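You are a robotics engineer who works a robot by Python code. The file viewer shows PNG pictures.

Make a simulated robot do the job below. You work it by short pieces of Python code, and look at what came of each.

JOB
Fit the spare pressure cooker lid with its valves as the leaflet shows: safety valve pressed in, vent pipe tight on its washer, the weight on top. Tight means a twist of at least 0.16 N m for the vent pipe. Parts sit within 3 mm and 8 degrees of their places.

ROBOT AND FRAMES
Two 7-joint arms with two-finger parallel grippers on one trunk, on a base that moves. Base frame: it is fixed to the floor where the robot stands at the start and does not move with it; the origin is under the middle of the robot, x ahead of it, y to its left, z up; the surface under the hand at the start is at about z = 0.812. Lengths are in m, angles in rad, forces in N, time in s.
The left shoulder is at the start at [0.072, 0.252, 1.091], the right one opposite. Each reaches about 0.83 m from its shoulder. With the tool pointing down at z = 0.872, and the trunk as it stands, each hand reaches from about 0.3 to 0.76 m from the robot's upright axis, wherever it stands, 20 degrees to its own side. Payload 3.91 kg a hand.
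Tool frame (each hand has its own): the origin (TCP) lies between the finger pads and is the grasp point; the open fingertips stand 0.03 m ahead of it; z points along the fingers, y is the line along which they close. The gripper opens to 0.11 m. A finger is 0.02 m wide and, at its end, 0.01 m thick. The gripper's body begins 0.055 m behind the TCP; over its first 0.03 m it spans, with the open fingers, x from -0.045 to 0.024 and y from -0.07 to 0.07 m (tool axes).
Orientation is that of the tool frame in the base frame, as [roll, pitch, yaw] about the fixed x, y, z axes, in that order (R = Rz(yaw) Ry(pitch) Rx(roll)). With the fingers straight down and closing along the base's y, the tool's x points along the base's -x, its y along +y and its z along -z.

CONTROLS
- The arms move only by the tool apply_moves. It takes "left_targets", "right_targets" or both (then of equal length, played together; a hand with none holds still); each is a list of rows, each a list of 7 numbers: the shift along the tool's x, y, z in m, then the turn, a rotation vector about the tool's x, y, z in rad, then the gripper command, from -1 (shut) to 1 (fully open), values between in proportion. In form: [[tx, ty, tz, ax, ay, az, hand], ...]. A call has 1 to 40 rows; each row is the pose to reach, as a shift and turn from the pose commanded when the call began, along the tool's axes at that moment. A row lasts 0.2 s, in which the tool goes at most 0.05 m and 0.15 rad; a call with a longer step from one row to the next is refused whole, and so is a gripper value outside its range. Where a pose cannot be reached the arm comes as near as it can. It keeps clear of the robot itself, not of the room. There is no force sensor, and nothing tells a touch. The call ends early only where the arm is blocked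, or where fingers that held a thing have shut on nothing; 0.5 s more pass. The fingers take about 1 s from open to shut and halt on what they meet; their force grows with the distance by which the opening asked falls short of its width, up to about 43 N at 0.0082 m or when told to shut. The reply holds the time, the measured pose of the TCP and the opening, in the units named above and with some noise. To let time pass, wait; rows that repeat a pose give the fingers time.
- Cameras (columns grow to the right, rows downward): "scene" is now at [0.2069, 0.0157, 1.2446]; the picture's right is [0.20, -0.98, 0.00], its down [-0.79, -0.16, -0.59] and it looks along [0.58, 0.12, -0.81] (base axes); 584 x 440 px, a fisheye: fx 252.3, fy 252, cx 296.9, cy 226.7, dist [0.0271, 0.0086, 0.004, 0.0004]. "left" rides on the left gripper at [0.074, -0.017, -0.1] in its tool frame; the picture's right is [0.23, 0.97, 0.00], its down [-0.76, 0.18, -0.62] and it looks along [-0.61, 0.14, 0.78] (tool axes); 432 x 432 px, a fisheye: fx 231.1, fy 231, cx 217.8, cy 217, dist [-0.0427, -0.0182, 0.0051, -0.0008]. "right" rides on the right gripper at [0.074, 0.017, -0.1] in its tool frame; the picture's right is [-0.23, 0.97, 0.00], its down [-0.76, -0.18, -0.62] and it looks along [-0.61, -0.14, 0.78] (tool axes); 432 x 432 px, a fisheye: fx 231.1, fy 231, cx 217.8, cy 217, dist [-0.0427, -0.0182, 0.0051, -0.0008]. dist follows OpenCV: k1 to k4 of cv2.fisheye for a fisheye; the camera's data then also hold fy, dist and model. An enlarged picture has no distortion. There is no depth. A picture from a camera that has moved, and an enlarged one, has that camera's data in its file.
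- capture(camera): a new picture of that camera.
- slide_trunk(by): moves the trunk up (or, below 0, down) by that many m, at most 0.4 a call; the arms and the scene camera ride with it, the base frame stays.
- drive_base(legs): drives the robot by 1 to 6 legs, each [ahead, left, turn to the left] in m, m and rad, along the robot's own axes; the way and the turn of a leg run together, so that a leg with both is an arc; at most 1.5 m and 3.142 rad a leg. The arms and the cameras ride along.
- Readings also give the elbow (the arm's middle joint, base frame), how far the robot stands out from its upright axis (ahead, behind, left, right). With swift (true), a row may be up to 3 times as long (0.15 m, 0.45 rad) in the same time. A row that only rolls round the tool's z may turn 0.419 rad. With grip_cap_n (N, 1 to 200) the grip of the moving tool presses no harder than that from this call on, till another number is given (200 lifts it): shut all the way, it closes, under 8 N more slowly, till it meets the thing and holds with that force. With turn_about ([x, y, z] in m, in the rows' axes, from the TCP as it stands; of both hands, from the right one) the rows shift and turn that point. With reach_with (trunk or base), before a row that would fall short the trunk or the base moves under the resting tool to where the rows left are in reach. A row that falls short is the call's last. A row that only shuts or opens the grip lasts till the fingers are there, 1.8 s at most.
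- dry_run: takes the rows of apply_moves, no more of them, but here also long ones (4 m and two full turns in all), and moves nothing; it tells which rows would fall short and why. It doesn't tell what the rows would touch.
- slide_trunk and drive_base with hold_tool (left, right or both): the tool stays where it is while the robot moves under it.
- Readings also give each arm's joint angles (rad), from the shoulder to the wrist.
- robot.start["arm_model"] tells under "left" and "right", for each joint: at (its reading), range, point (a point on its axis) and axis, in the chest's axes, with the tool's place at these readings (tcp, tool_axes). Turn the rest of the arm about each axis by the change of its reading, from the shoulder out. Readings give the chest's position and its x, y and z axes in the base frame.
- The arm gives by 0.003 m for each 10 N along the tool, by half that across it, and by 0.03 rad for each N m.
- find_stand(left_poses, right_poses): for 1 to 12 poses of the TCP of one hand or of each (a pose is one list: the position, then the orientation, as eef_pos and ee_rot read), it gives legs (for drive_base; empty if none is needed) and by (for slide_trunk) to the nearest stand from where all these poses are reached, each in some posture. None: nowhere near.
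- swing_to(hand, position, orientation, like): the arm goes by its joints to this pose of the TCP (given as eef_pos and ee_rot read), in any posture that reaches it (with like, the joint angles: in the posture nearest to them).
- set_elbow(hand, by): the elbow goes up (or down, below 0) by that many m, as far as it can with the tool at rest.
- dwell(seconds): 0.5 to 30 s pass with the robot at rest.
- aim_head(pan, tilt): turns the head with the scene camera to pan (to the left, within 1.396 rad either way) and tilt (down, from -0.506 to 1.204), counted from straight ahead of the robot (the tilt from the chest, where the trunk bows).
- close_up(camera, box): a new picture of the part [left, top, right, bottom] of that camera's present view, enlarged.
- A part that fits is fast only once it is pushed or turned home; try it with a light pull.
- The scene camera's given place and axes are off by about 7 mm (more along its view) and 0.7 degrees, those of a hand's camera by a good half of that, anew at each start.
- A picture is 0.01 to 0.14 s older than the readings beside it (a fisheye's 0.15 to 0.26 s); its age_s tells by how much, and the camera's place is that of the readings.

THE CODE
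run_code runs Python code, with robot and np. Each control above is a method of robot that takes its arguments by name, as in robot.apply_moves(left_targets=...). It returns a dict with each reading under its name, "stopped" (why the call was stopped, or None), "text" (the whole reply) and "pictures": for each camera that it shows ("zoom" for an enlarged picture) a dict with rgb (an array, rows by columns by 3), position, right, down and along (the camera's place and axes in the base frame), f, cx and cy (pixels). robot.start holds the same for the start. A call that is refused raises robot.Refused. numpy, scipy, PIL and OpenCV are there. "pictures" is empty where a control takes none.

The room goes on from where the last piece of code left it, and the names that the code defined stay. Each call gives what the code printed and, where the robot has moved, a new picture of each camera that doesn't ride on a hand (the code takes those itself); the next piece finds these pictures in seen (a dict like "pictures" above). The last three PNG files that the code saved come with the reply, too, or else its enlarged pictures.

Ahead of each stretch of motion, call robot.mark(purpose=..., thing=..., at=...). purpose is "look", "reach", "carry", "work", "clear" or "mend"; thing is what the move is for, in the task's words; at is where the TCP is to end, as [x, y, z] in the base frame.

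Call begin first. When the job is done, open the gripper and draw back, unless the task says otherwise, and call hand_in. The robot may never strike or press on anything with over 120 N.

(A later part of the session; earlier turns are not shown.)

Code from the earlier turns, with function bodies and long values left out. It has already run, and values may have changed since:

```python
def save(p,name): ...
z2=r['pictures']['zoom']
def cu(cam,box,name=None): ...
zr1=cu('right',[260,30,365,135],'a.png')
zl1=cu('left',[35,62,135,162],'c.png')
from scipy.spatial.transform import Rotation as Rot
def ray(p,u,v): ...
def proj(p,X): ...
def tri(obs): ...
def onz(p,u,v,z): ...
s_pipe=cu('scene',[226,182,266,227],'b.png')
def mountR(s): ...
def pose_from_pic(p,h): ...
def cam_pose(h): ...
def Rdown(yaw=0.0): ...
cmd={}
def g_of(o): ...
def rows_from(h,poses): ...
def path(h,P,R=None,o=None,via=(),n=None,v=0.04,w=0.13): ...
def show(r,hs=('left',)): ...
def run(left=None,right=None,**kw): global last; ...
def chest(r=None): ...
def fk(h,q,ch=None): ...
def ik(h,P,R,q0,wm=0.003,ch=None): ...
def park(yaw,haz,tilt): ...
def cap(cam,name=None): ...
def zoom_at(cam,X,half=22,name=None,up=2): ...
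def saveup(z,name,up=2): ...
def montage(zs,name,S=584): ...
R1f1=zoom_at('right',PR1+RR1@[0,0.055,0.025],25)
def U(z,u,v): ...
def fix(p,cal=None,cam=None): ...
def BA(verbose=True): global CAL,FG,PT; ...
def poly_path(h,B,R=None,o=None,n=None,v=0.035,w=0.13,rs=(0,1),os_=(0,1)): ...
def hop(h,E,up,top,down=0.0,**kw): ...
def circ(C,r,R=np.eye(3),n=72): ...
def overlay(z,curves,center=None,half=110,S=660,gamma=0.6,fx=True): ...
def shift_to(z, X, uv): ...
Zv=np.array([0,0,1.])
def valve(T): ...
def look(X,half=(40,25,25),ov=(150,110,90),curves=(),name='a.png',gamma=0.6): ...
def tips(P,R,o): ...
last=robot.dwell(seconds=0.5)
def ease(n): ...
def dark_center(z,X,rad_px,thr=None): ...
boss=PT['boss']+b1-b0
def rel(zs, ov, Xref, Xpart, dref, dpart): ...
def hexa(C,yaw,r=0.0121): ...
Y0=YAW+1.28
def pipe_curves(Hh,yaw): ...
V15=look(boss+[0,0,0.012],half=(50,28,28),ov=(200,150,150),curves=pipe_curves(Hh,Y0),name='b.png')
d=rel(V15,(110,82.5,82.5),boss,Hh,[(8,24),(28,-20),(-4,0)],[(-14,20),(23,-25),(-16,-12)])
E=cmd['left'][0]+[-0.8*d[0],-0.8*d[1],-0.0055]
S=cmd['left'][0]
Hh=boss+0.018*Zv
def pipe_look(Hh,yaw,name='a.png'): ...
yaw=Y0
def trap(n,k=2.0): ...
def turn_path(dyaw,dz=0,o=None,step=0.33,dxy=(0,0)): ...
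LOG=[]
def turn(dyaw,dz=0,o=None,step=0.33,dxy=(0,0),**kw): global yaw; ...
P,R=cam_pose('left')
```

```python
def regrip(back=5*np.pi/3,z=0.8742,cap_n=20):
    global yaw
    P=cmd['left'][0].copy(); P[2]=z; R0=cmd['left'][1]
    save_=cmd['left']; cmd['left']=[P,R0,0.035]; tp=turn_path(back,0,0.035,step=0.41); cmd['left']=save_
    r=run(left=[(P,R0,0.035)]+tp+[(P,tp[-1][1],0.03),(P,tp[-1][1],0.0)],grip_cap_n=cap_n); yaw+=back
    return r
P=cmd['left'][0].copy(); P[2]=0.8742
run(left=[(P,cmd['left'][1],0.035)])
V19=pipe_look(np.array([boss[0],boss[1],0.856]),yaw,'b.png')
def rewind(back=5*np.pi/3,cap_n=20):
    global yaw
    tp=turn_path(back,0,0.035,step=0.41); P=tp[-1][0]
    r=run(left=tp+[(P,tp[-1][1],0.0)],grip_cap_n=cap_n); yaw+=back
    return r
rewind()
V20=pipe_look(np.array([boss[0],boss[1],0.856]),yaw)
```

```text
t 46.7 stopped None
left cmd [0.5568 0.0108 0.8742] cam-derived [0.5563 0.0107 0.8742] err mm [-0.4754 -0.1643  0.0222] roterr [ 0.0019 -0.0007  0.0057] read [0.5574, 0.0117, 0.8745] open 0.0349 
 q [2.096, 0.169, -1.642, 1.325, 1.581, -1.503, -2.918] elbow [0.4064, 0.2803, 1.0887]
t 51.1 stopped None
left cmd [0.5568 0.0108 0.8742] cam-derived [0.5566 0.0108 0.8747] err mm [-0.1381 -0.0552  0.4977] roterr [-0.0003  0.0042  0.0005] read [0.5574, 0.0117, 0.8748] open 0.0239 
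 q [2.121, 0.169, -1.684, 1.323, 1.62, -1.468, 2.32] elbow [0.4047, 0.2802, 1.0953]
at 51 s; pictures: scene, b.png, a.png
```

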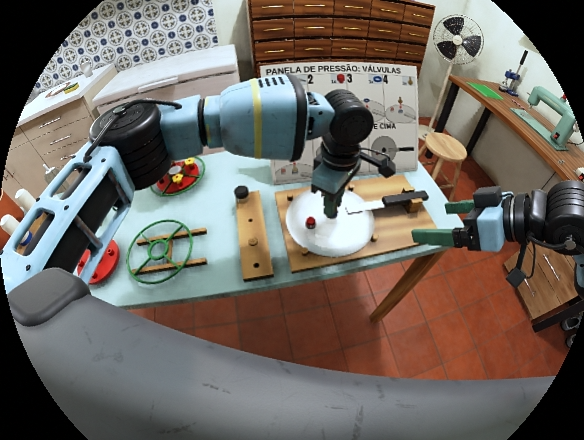

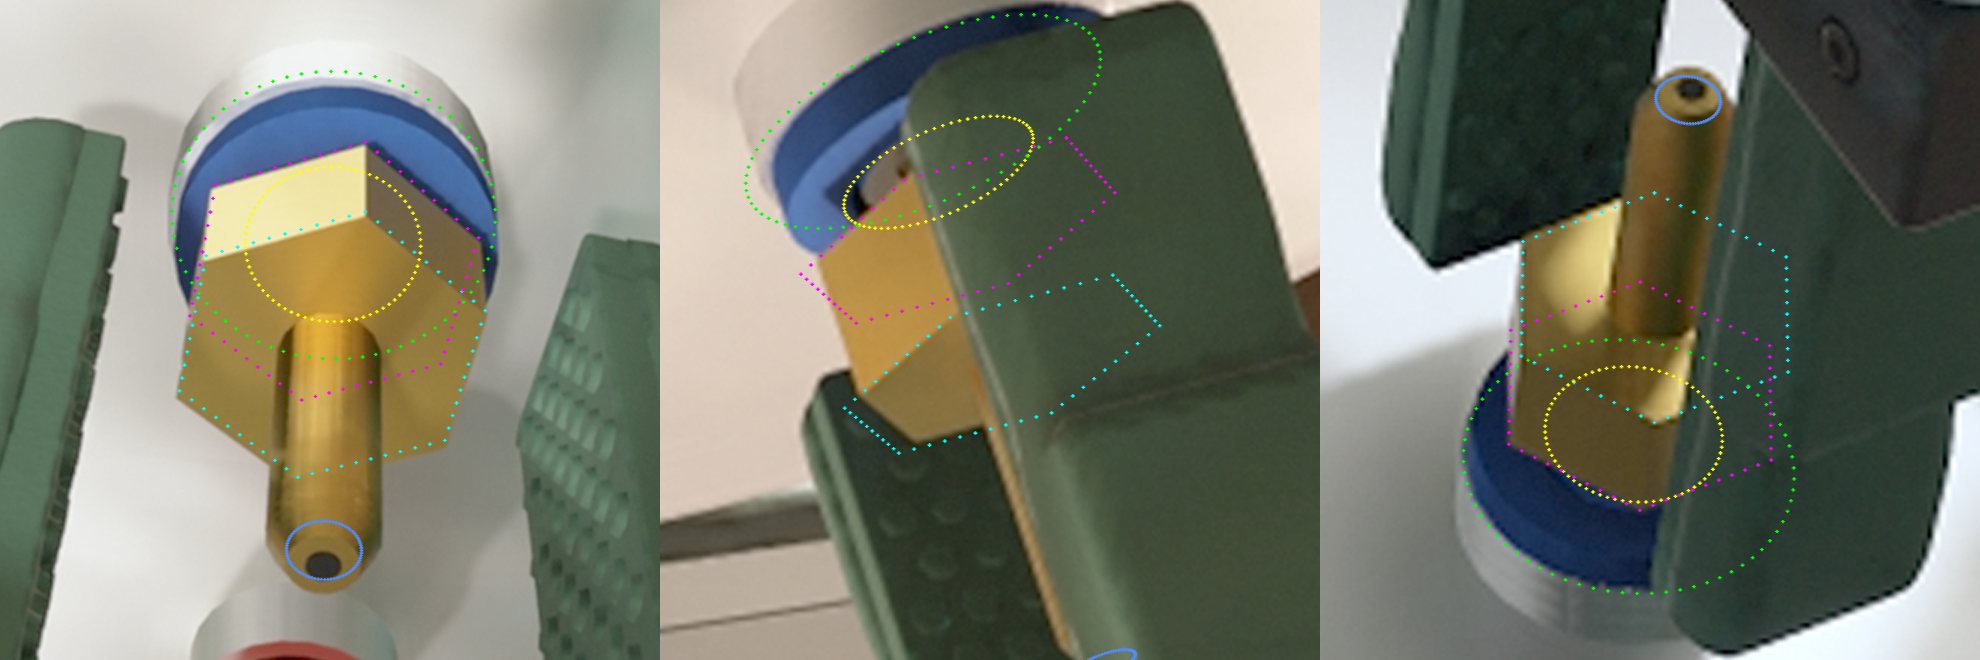

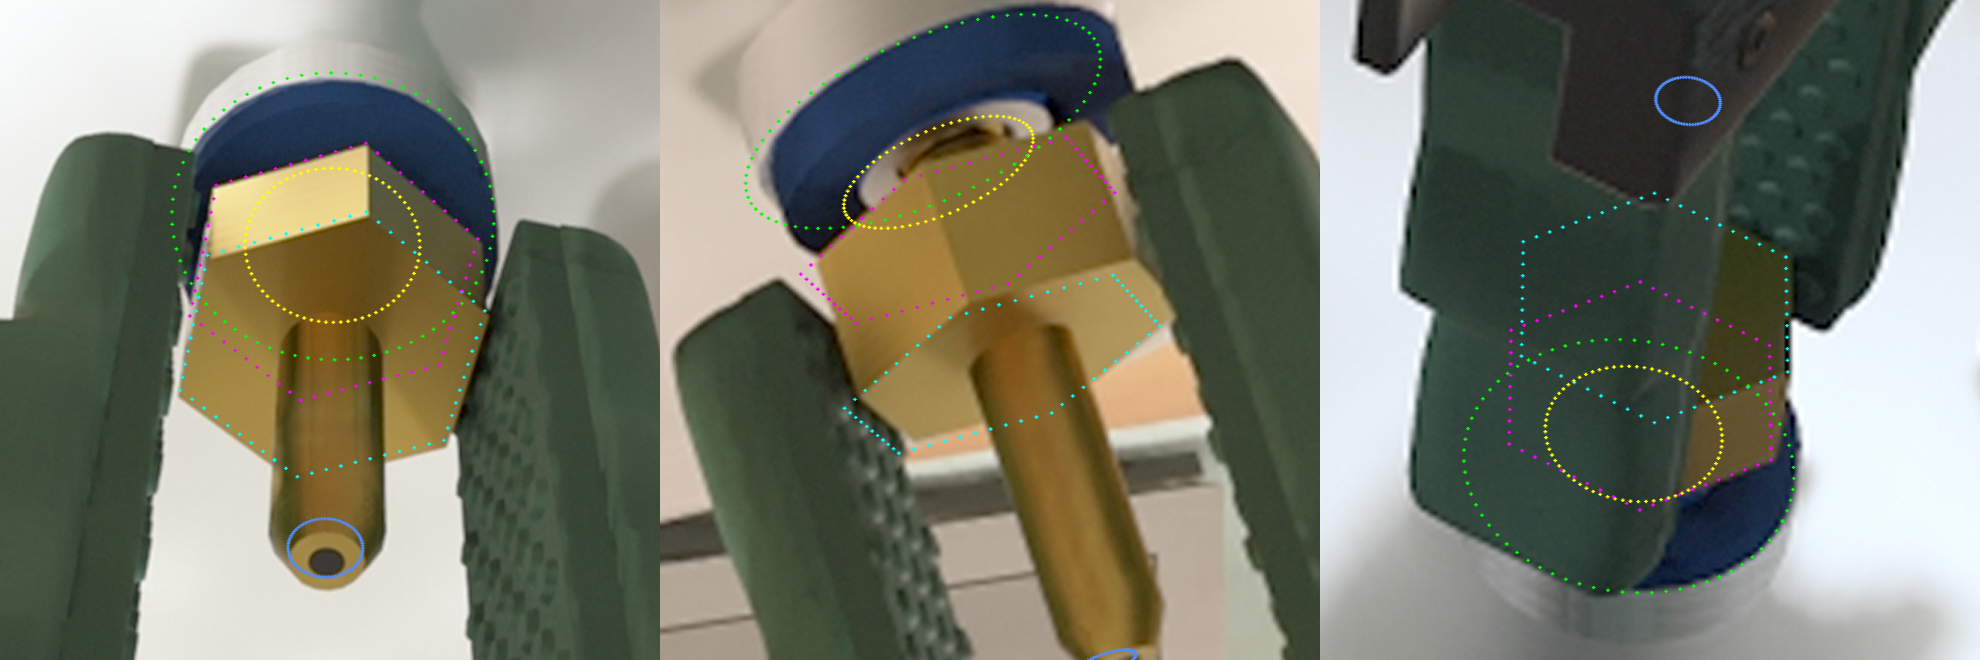

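```python
turn(-5*np.pi/3,-0.002,step=0.38)
V21=pipe_look(np.array([boss[0],boss[1],0.8545]),yaw)
```

```text
t 54.7 stopped None
left cmd [0.5568 0.0108 0.8722] cam-derived [0.5556 0.0112 0.8739] err mm [-1.1307  0.4069  1.6601] roterr [0.0073 0.0016 0.001 ] read [0.5571, 0.009, 0.8732] open 0.0239 
 q [2.098, 0.169, -1.648, 1.326, 1.581, -1.496, -2.913] elbow [0.406, 0.2777, 1.0874]
at 55 s; pictures: scene, a.png
```

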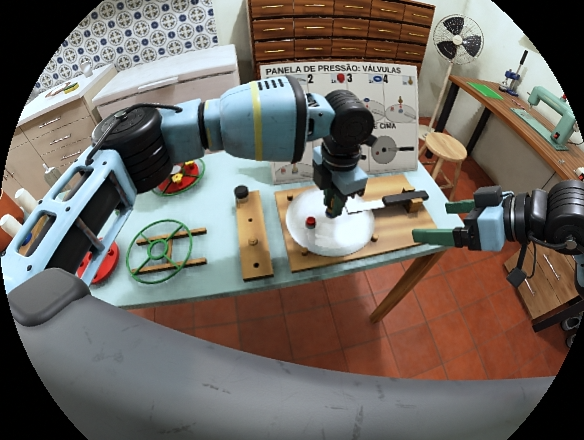

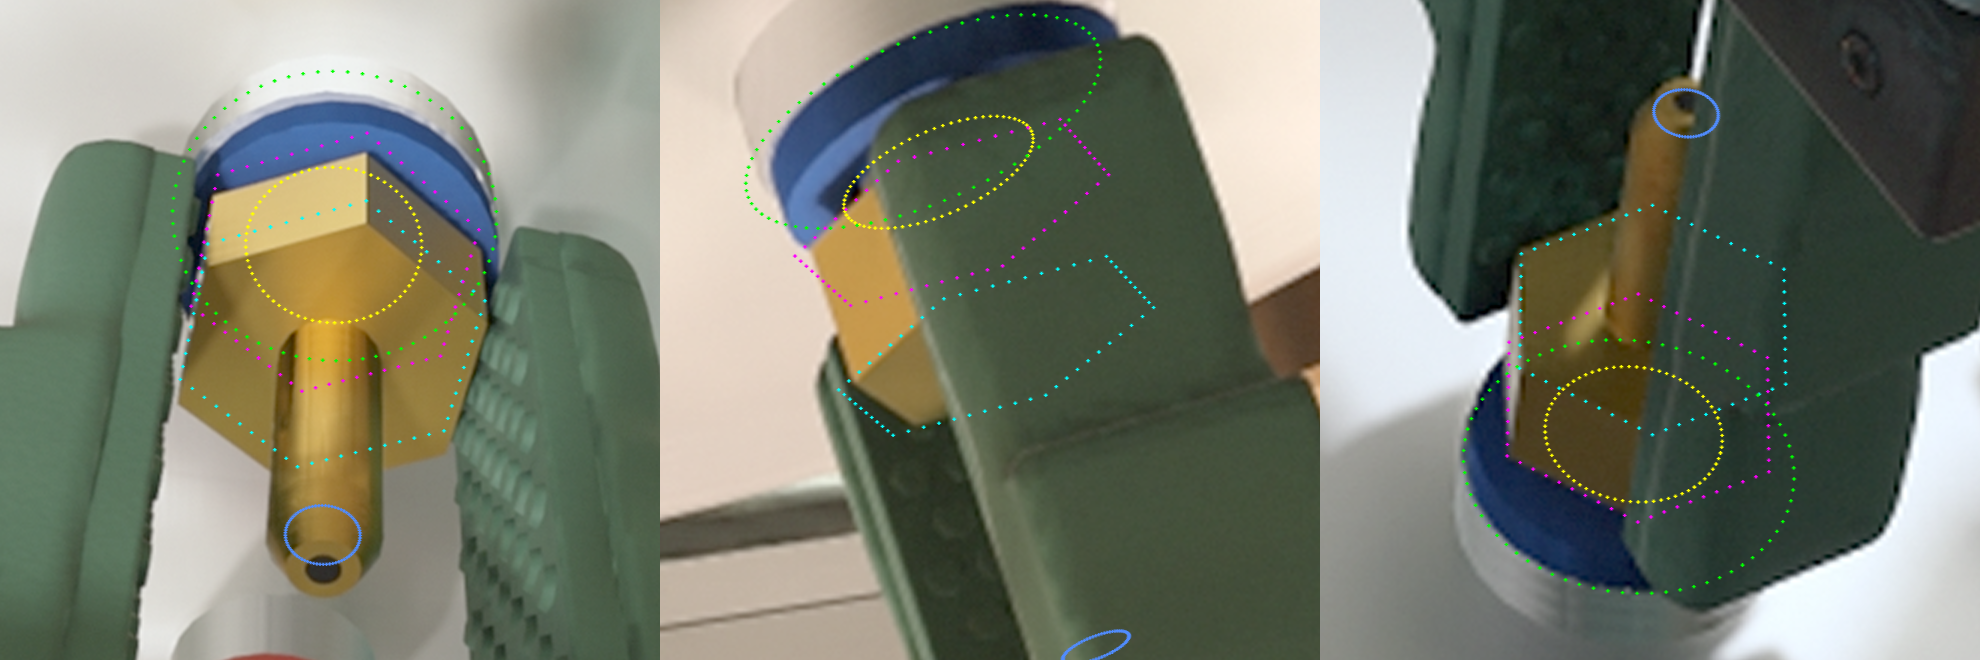

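```python
def release_rewind(z,cap_n=20,back=5*np.pi/3):
    global yaw
    P=cmd['left'][0].copy(); P[2]=z; R0=cmd['left'][1]
    keep=cmd['left']; cmd['left']=[P,R0,0.035]; tp=turn_path(back,0,0.035,step=0.41); cmd['left']=keep
    r=run(left=[(P,R0,0.035)]+tp+[(P,tp[-1][1],0.0)],grip_cap_n=cap_n); yaw+=back
    return r
release_rewind(0.8738)
V22=pipe_look(np.array([boss[0],boss[1],0.85475]),yaw,'b.png')
turn(-5*np.pi/3,-0.0016,step=0.38)
V23=pipe_look(np.array([boss[0],boss[1],0.8535]),yaw)
```

```text
t 59.5 stopped None
left cmd [0.5568 0.0108 0.8738] cam-derived [0.5567 0.0103 0.8741] err mm [-0.0584 -0.527   0.3419] roterr [0.0007 0.0033 0.0013] read [0.5567, 0.0087, 0.8734] open 0.0239 
 q [2.126, 0.168, -1.696, 1.325, 1.627, -1.459, 2.321] elbow [0.4054, 0.2754, 1.0981]
t 63.1 stopped None
left cmd [0.5568 0.0108 0.8722] cam-derived [0.5559 0.0114 0.8728] err mm [-0.8454  0.5604  0.6207] roterr [0.0025 0.0019 0.0022] read [0.5576, 0.0115, 0.8727] open 0.0239 
 q [2.1, 0.169, -1.648, 1.326, 1.583, -1.496, -2.913] elbow [0.4057, 0.2775, 1.0836]
at 63 s; pictures: scene, b.png, a.png
```

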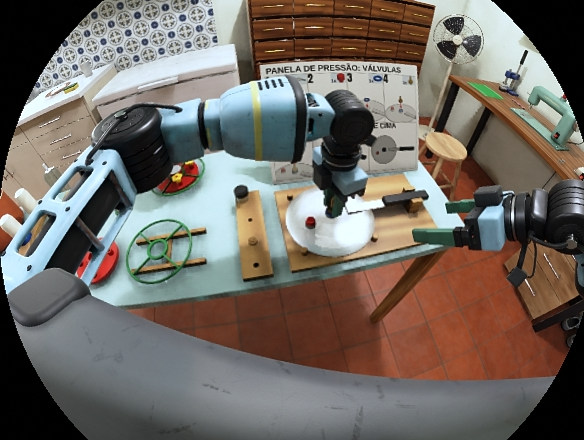

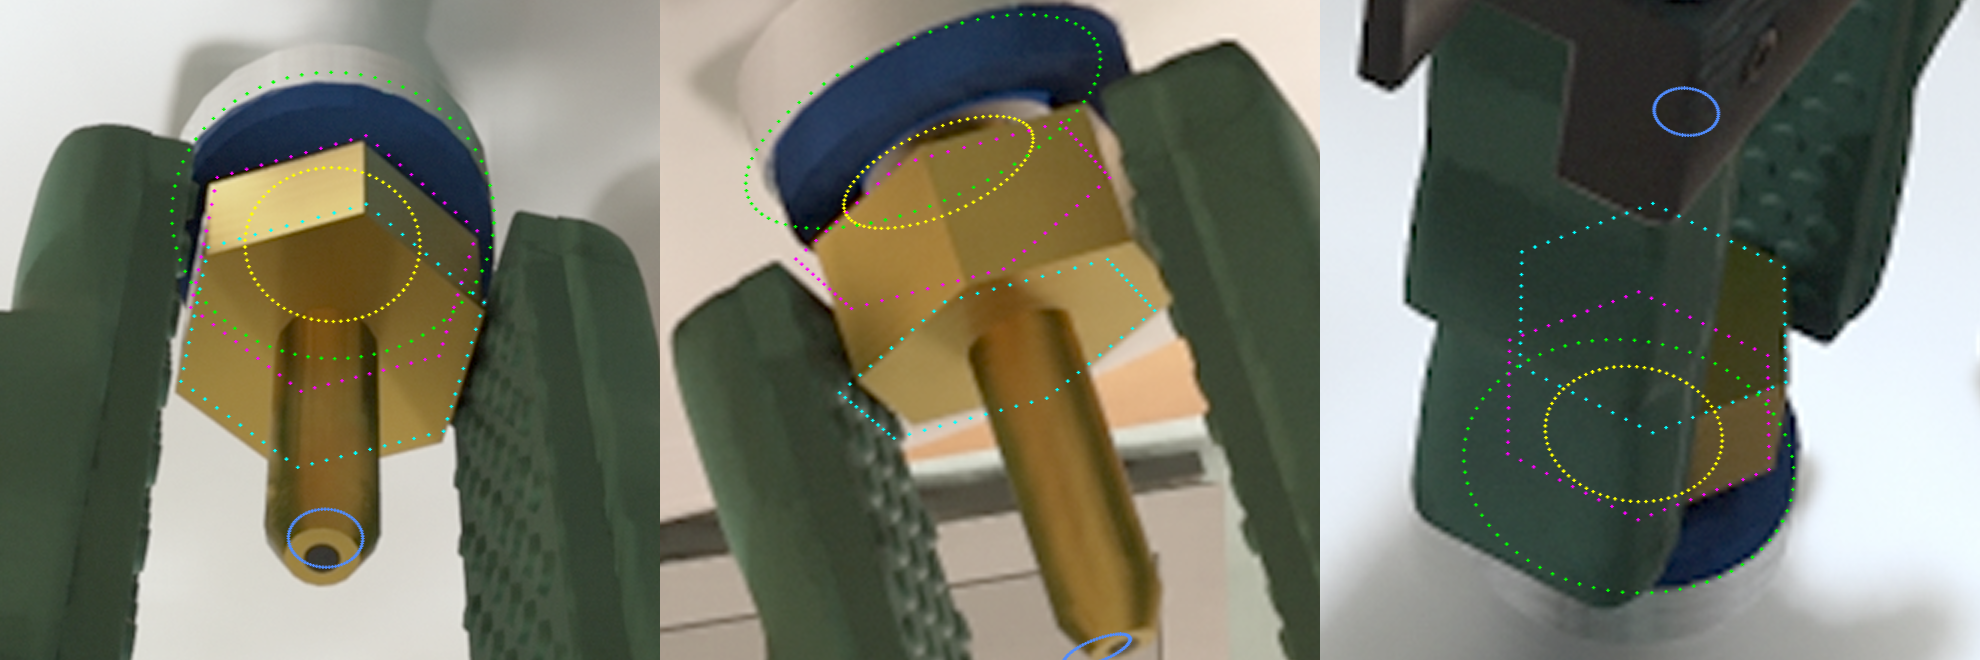

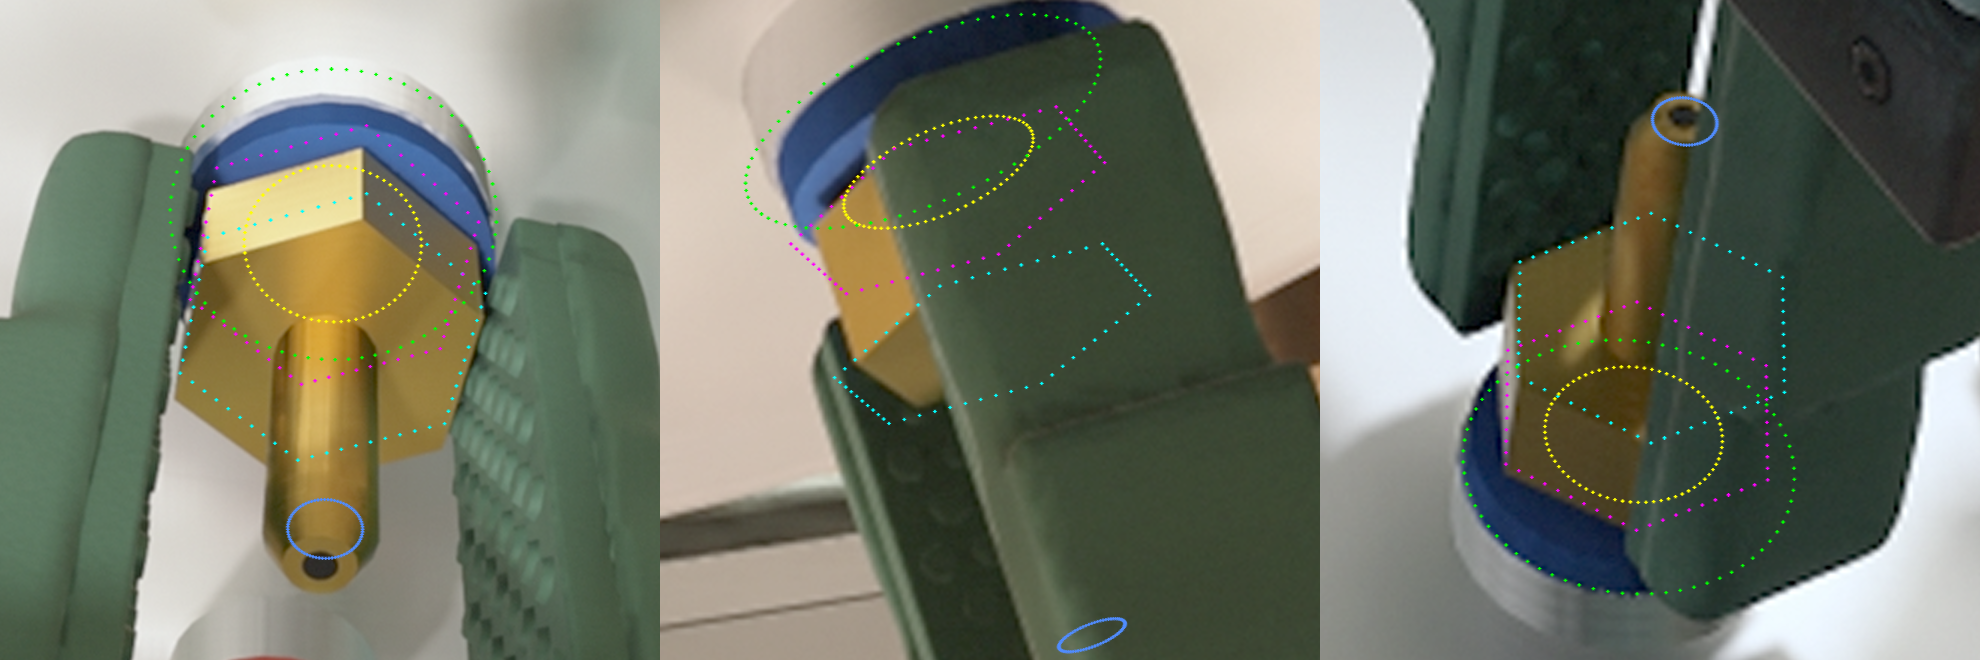

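```python
release_rewind(0.8732)
V24=pipe_look(np.array([boss[0],boss[1],0.8535]),yaw,'b.png')
turn(-5*np.pi/3,-0.0015,step=0.38)
V25=pipe_look(np.array([boss[0],boss[1],0.85225]),yaw)
```

```text
t 67.6 stopped None
left cmd [0.5568 0.0108 0.8732] cam-derived [0.5557 0.0104 0.8739] err mm [-1.1213 -0.4327  0.6515] roterr [-0.0031  0.     -0.002 ] read [0.5576, 0.0111, 0.8733] open 0.0239 
 q [2.124, 0.166, -1.689, 1.323, 1.621, -1.468, 2.323] elbow [0.4074, 0.2769, 1.0915]
t 71.2 stopped None
left cmd [0.5568 0.0108 0.8717] cam-derived [0.5559 0.0106 0.8728] err mm [-0.9253 -0.2478  1.0988] roterr [0.0035 0.0033 0.0012] read [0.5565, 0.0104, 0.8726] open 0.0239 
 q [2.096, 0.171, -1.649, 1.326, 1.583, -1.492, -2.913] elbow [0.4073, 0.2777, 1.0865]
at 71 s; pictures: scene, b.png, a.png
```

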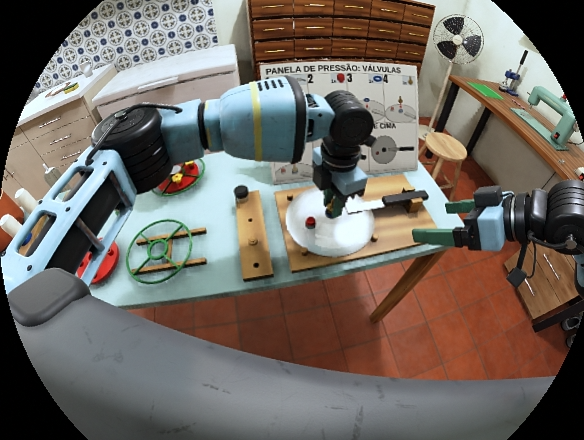

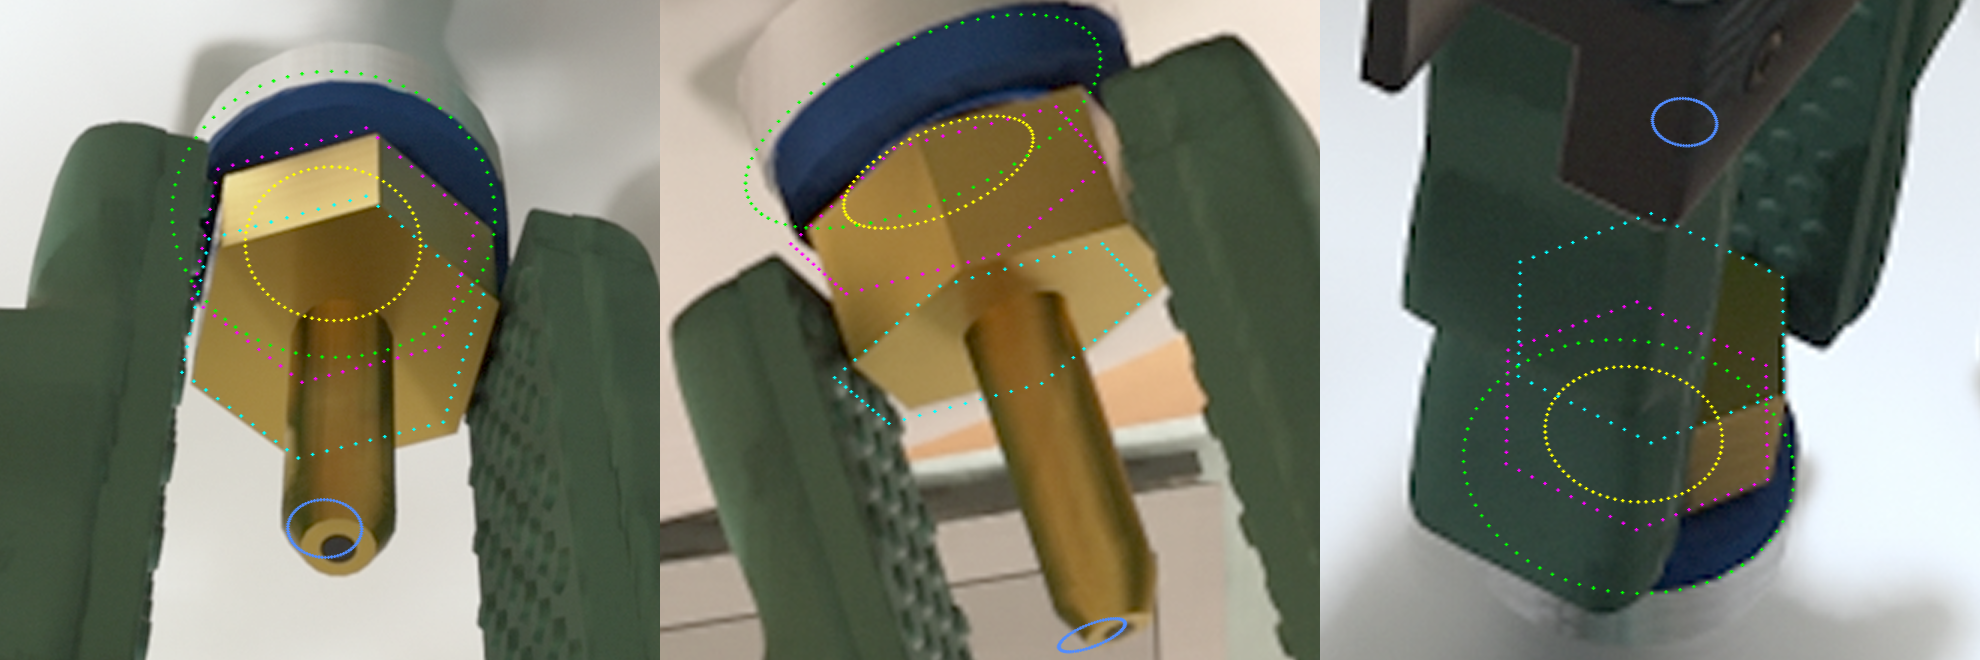

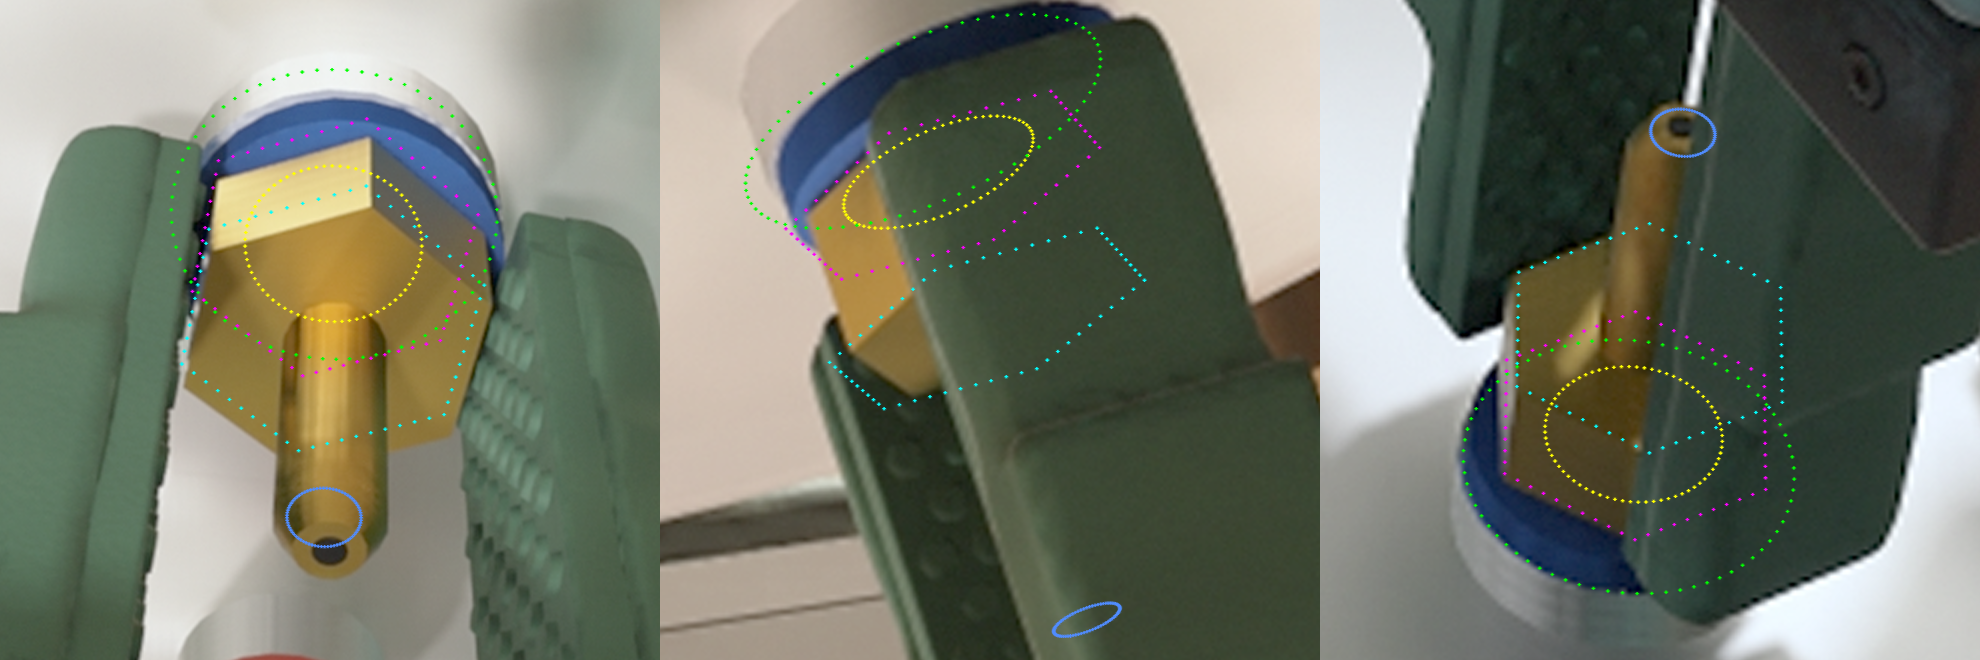

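```python
release_rewind(0.8727)
V26=pipe_look(np.array([boss[0],boss[1],0.85225]),yaw,'b.png')
lid0=cu('scene',[270,165,450,285])
turn(-2.094,-0.0006,step=0.33)
V27=pipe_look(np.array([boss[0],boss[1],0.85175]),yaw)
lid1=cu('scene',[270,165,450,285]); montage([z2,lid1],'c.png')
```

```text
t 75.7 stopped None
left cmd [0.5568 0.0108 0.8727] cam-derived [0.5562 0.0108 0.8738] err mm [-0.6038 -0.0001  1.0661] roterr [-0.0034 -0.0015 -0.0009] read [0.5581, 0.0105, 0.8728] open 0.0239 
 q [2.128, 0.164, -1.695, 1.323, 1.623, -1.464, 2.323] elbow [0.4047, 0.2755, 1.0962]
t 77.9 stopped None
left cmd [0.5568 0.0108 0.8721] cam-derived [0.5555 0.0107 0.8726] err mm [-1.2694 -0.1809  0.4649] roterr [-0.0025  0.0011  0.0007] read [0.5572, 0.0111, 0.8711] open 0.0239 
 q [2.112, 0.169, -1.674, 1.328, 1.602, -1.475, 0.23] elbow [0.4074, 0.2793, 1.0931]
at 78 s; pictures: scene, b.png, a.png, c.png
```

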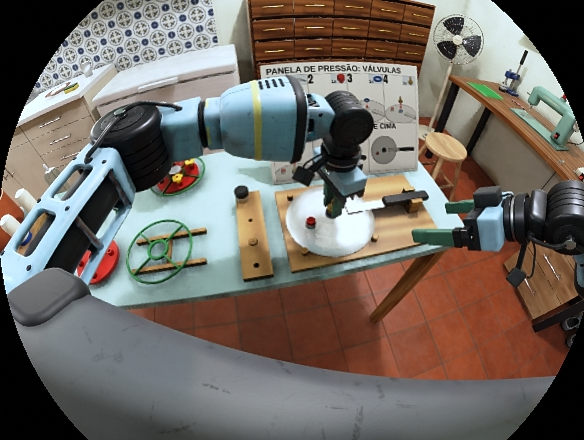

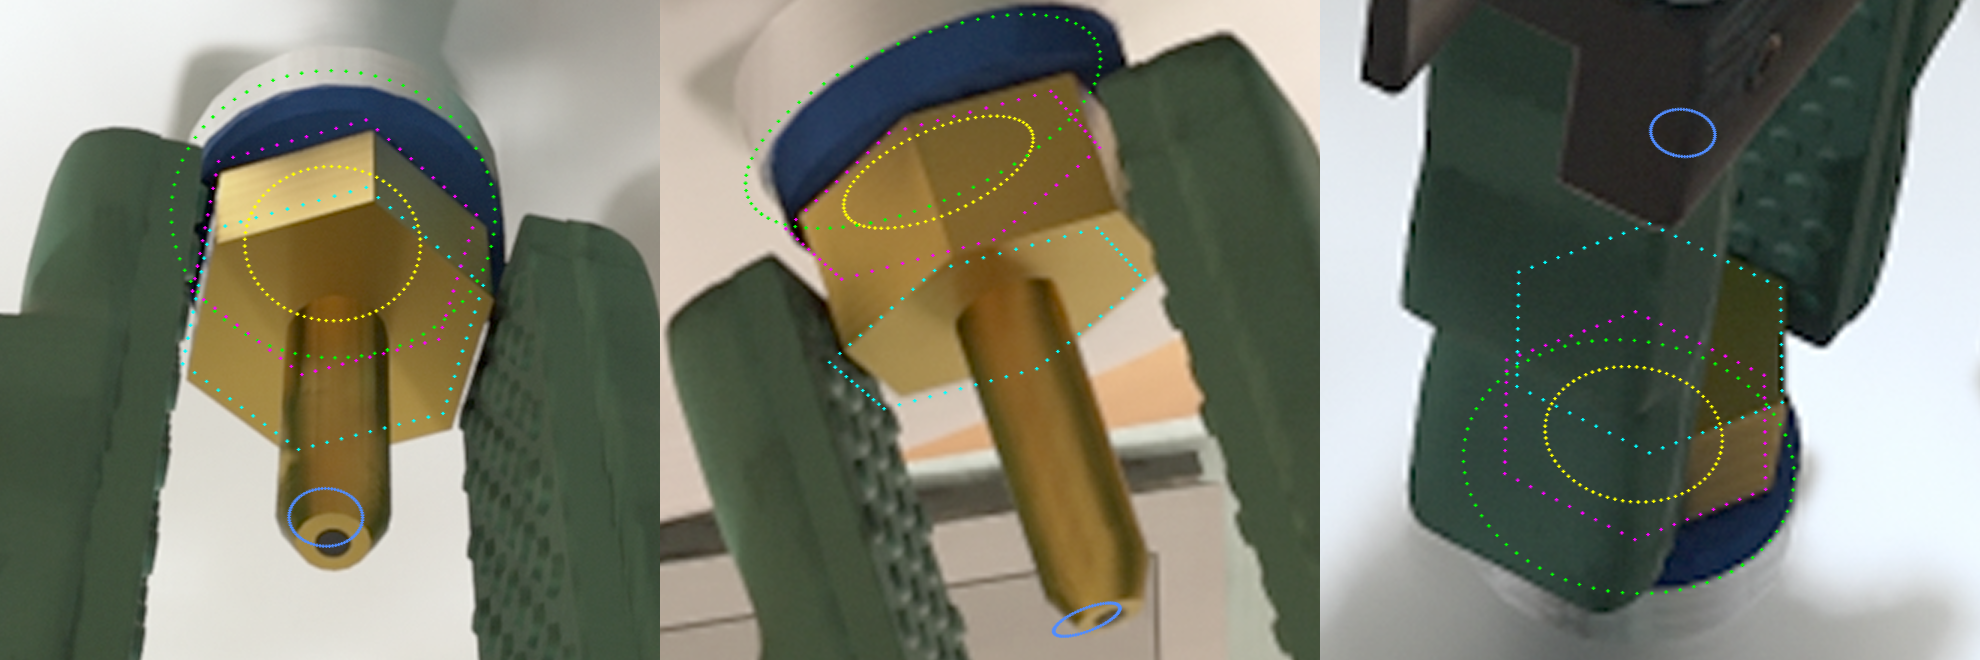

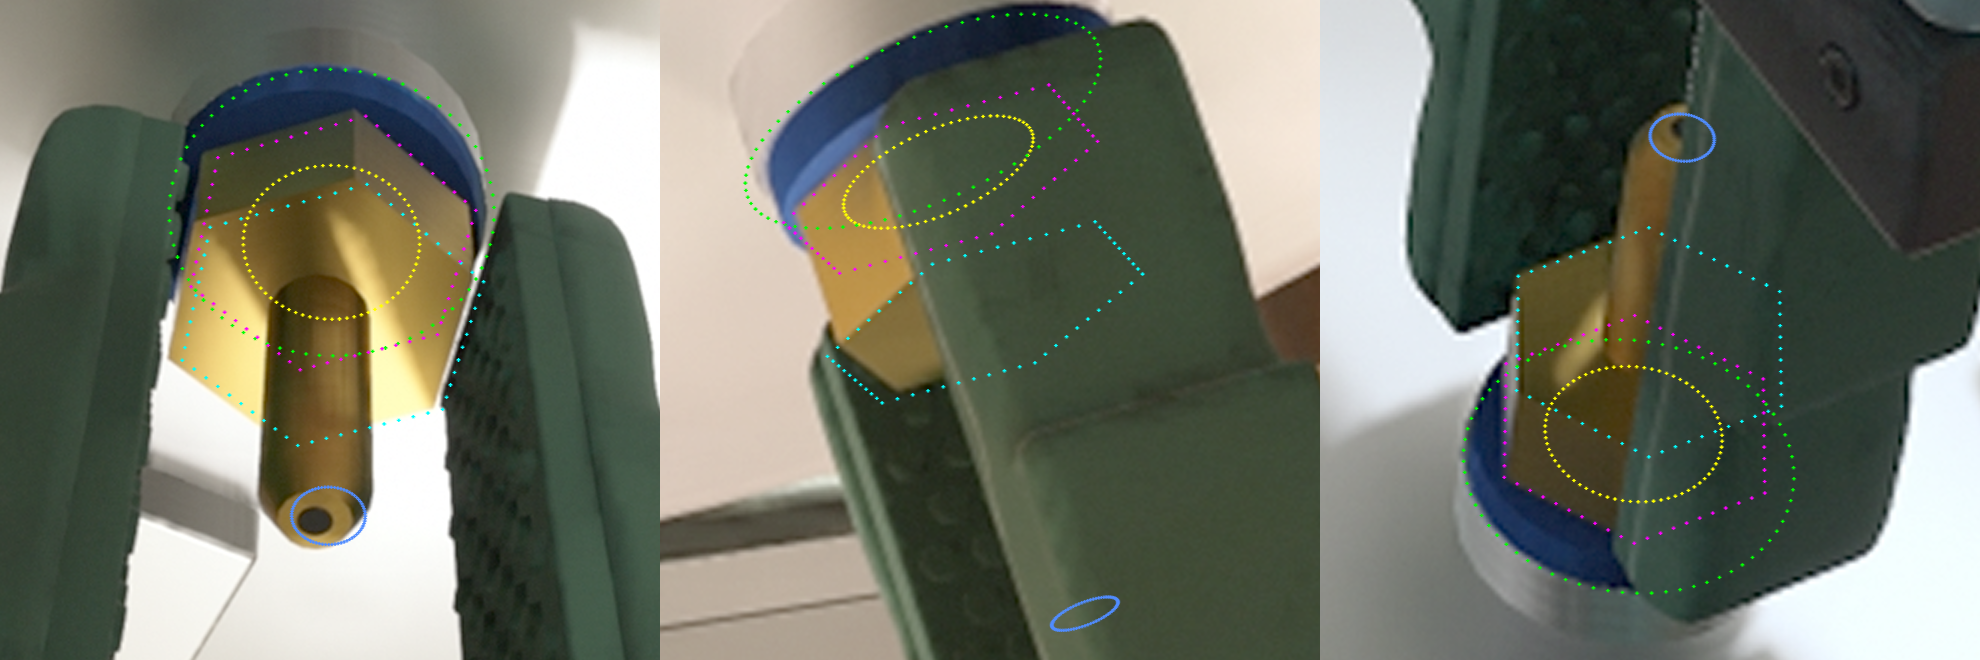

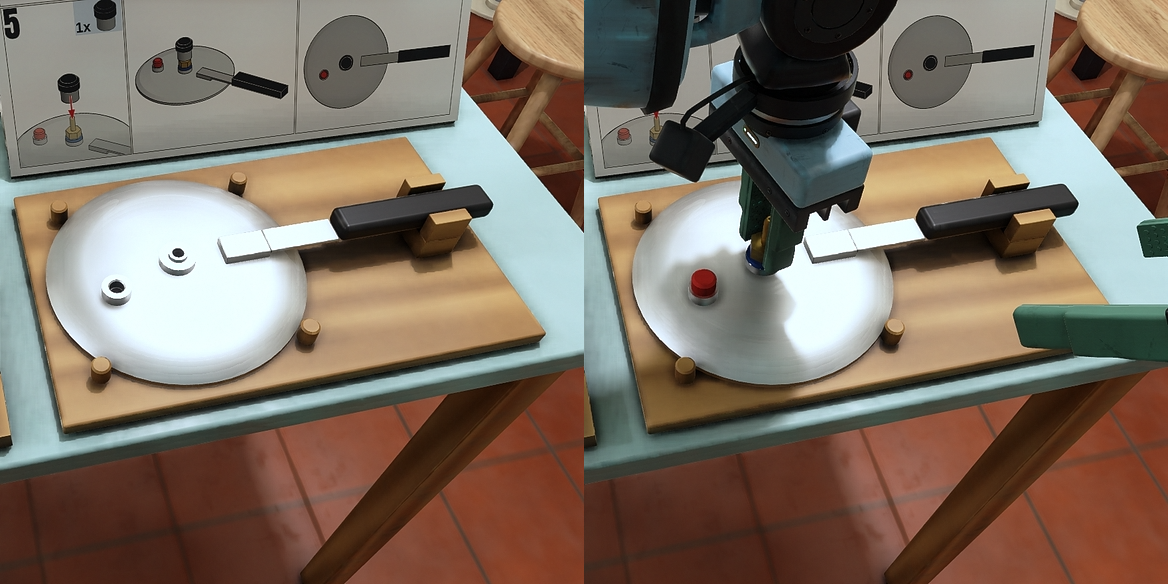

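```python
def hexview():
    z=cu('left',[175,140,255,230]); z['cam']='left'; P,R=cam_pose('left')
    C=P+R@[0,0,P[2]-0.852]; yw=np.arctan2(R[1,0],R[0,0])
    return overlay(z,[hexa(C,yw,0.0123)],C,140,S=500)
hv=[hexview()]
for i in range(3):
    turn(-1.047,-0.0002,step=0.3); hv.append(hexview())
    if LOG[-1][4]<-0.004 or last['stopped']: break
montage(hv,'a.png',500)
print(np.array(LOG))
```

```text
t 79.5 stopped None
left cmd [0.5568 0.0108 0.8719] cam-derived [0.5559 0.0105 0.8726] err mm [-0.8561 -0.3018  0.6967] roterr [0.002  0.005  0.0046] read [0.5576, 0.0111, 0.8708] open 0.0239 
 q [2.098, 0.169, -1.649, 1.325, 1.583, -1.494, -0.822] elbow [0.4049, 0.2771, 1.0854]
t 81.1 stopped None
left cmd [0.5568 0.0108 0.8717] cam-derived [0.5548 0.0123 0.8712] err mm [-1.9836  1.4577 -0.5175] roterr [-0.      0.0016  0.0003] read [0.5568, 0.011, 0.8707] open 0.0208 
 q [2.084, 0.173, -1.639, 1.328, 1.573, -1.497, -1.864] elbow [0.4041, 0.2799, 1.0836]
t 82.9 stopped None
left cmd [0.5568 0.0108 0.8715] cam-derived [0.5556 0.0126 0.8713] err mm [-1.1373  1.7597 -0.2035] roterr [0.0043 0.0004 0.0062] read [0.5572, 0.0112, 0.8706] open 0.0224 
 q [2.087, 0.169, -1.641, 1.325, 1.573, -1.501, -2.916] elbow [0.4022, 0.2777, 1.0842]
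[[-0.908   0.8734  0.8752  0.8759 -0.0017  0.0238]
 [-4.068   0.8723  0.8755  0.8738  0.0043  0.0238]
 [-4.068   0.8722  0.8739  0.8732  0.001   0.0239]
 [-4.068   0.8722  0.8728  0.8727  0.0022  0.0239]
 [-4.068   0.8717  0.8728  0.8726  0.0012  0.0239]
 [-0.926   0.8721  0.8726  0.8711  0.0007  0.0239]
 [-1.973   0.8719  0.8726  0.8708  0.0046  0.0239]
 [-3.02    0.8717  0.8712  0.8707  0.0003  0.0208]
 [-4.067   0.8715  0.8713  0.8706  0.0062  0.0224]]
at 83 s; pictures: scene, a.png
```

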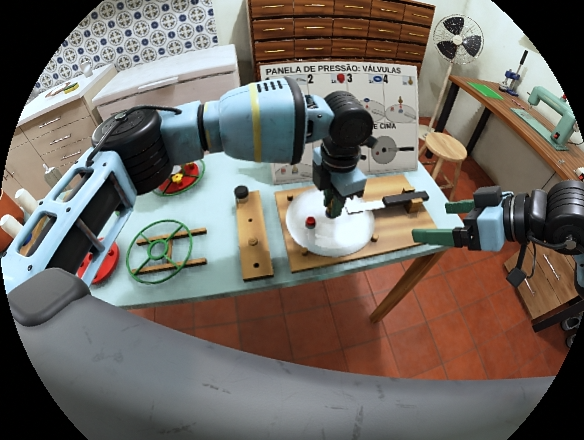

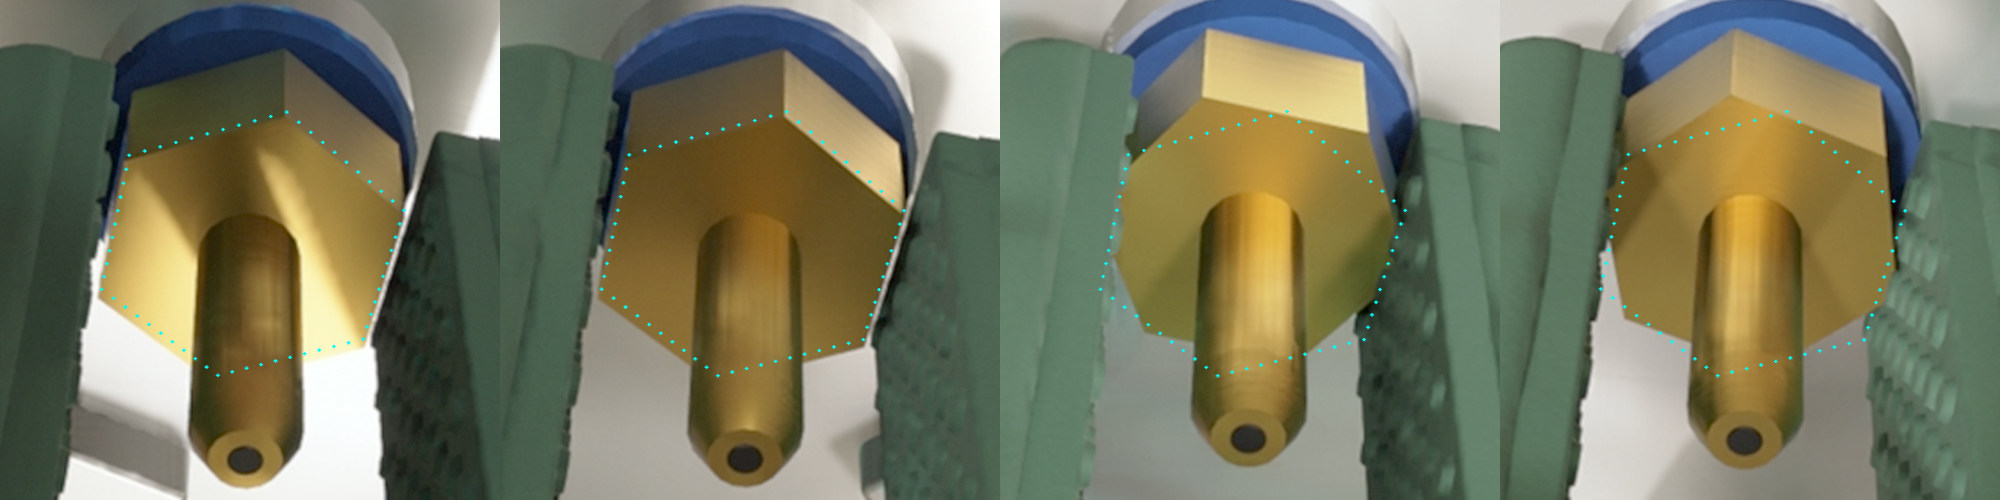

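```python
V28=look(boss+[0,0,0.013],half=(50,28,28),ov=(165,110,110),name='b.png')
Wt,e=tri([(fix(s_pipe),252,160),(fix(zr1),200,393),(fix(zl1),375,421)]); print(Wt,e)
def wcurves(T): return [circ(T,0.0135),circ(T-0.003*Zv,0.0168),circ(T-0.016*Zv,0.0168),circ(T-0.033*Zv,0.0135)]
montage([overlay(s_pipe,wcurves(Wt),Wt-0.015*Zv,120),overlay(zr1,wcurves(Wt),Wt-0.015*Zv,50),overlay(R1f1,wcurves(Wt),Wt-0.015*Zv,120)],'a.png',660)
lid2=cu('scene',[270,165,450,285]); montage([lid1,lid2],'c.png')
```

```text
[0.5705 0.2218 0.8504] [0.0013 0.0009 0.0007]
at 83 s; pictures: b.png, a.png, c.png
```

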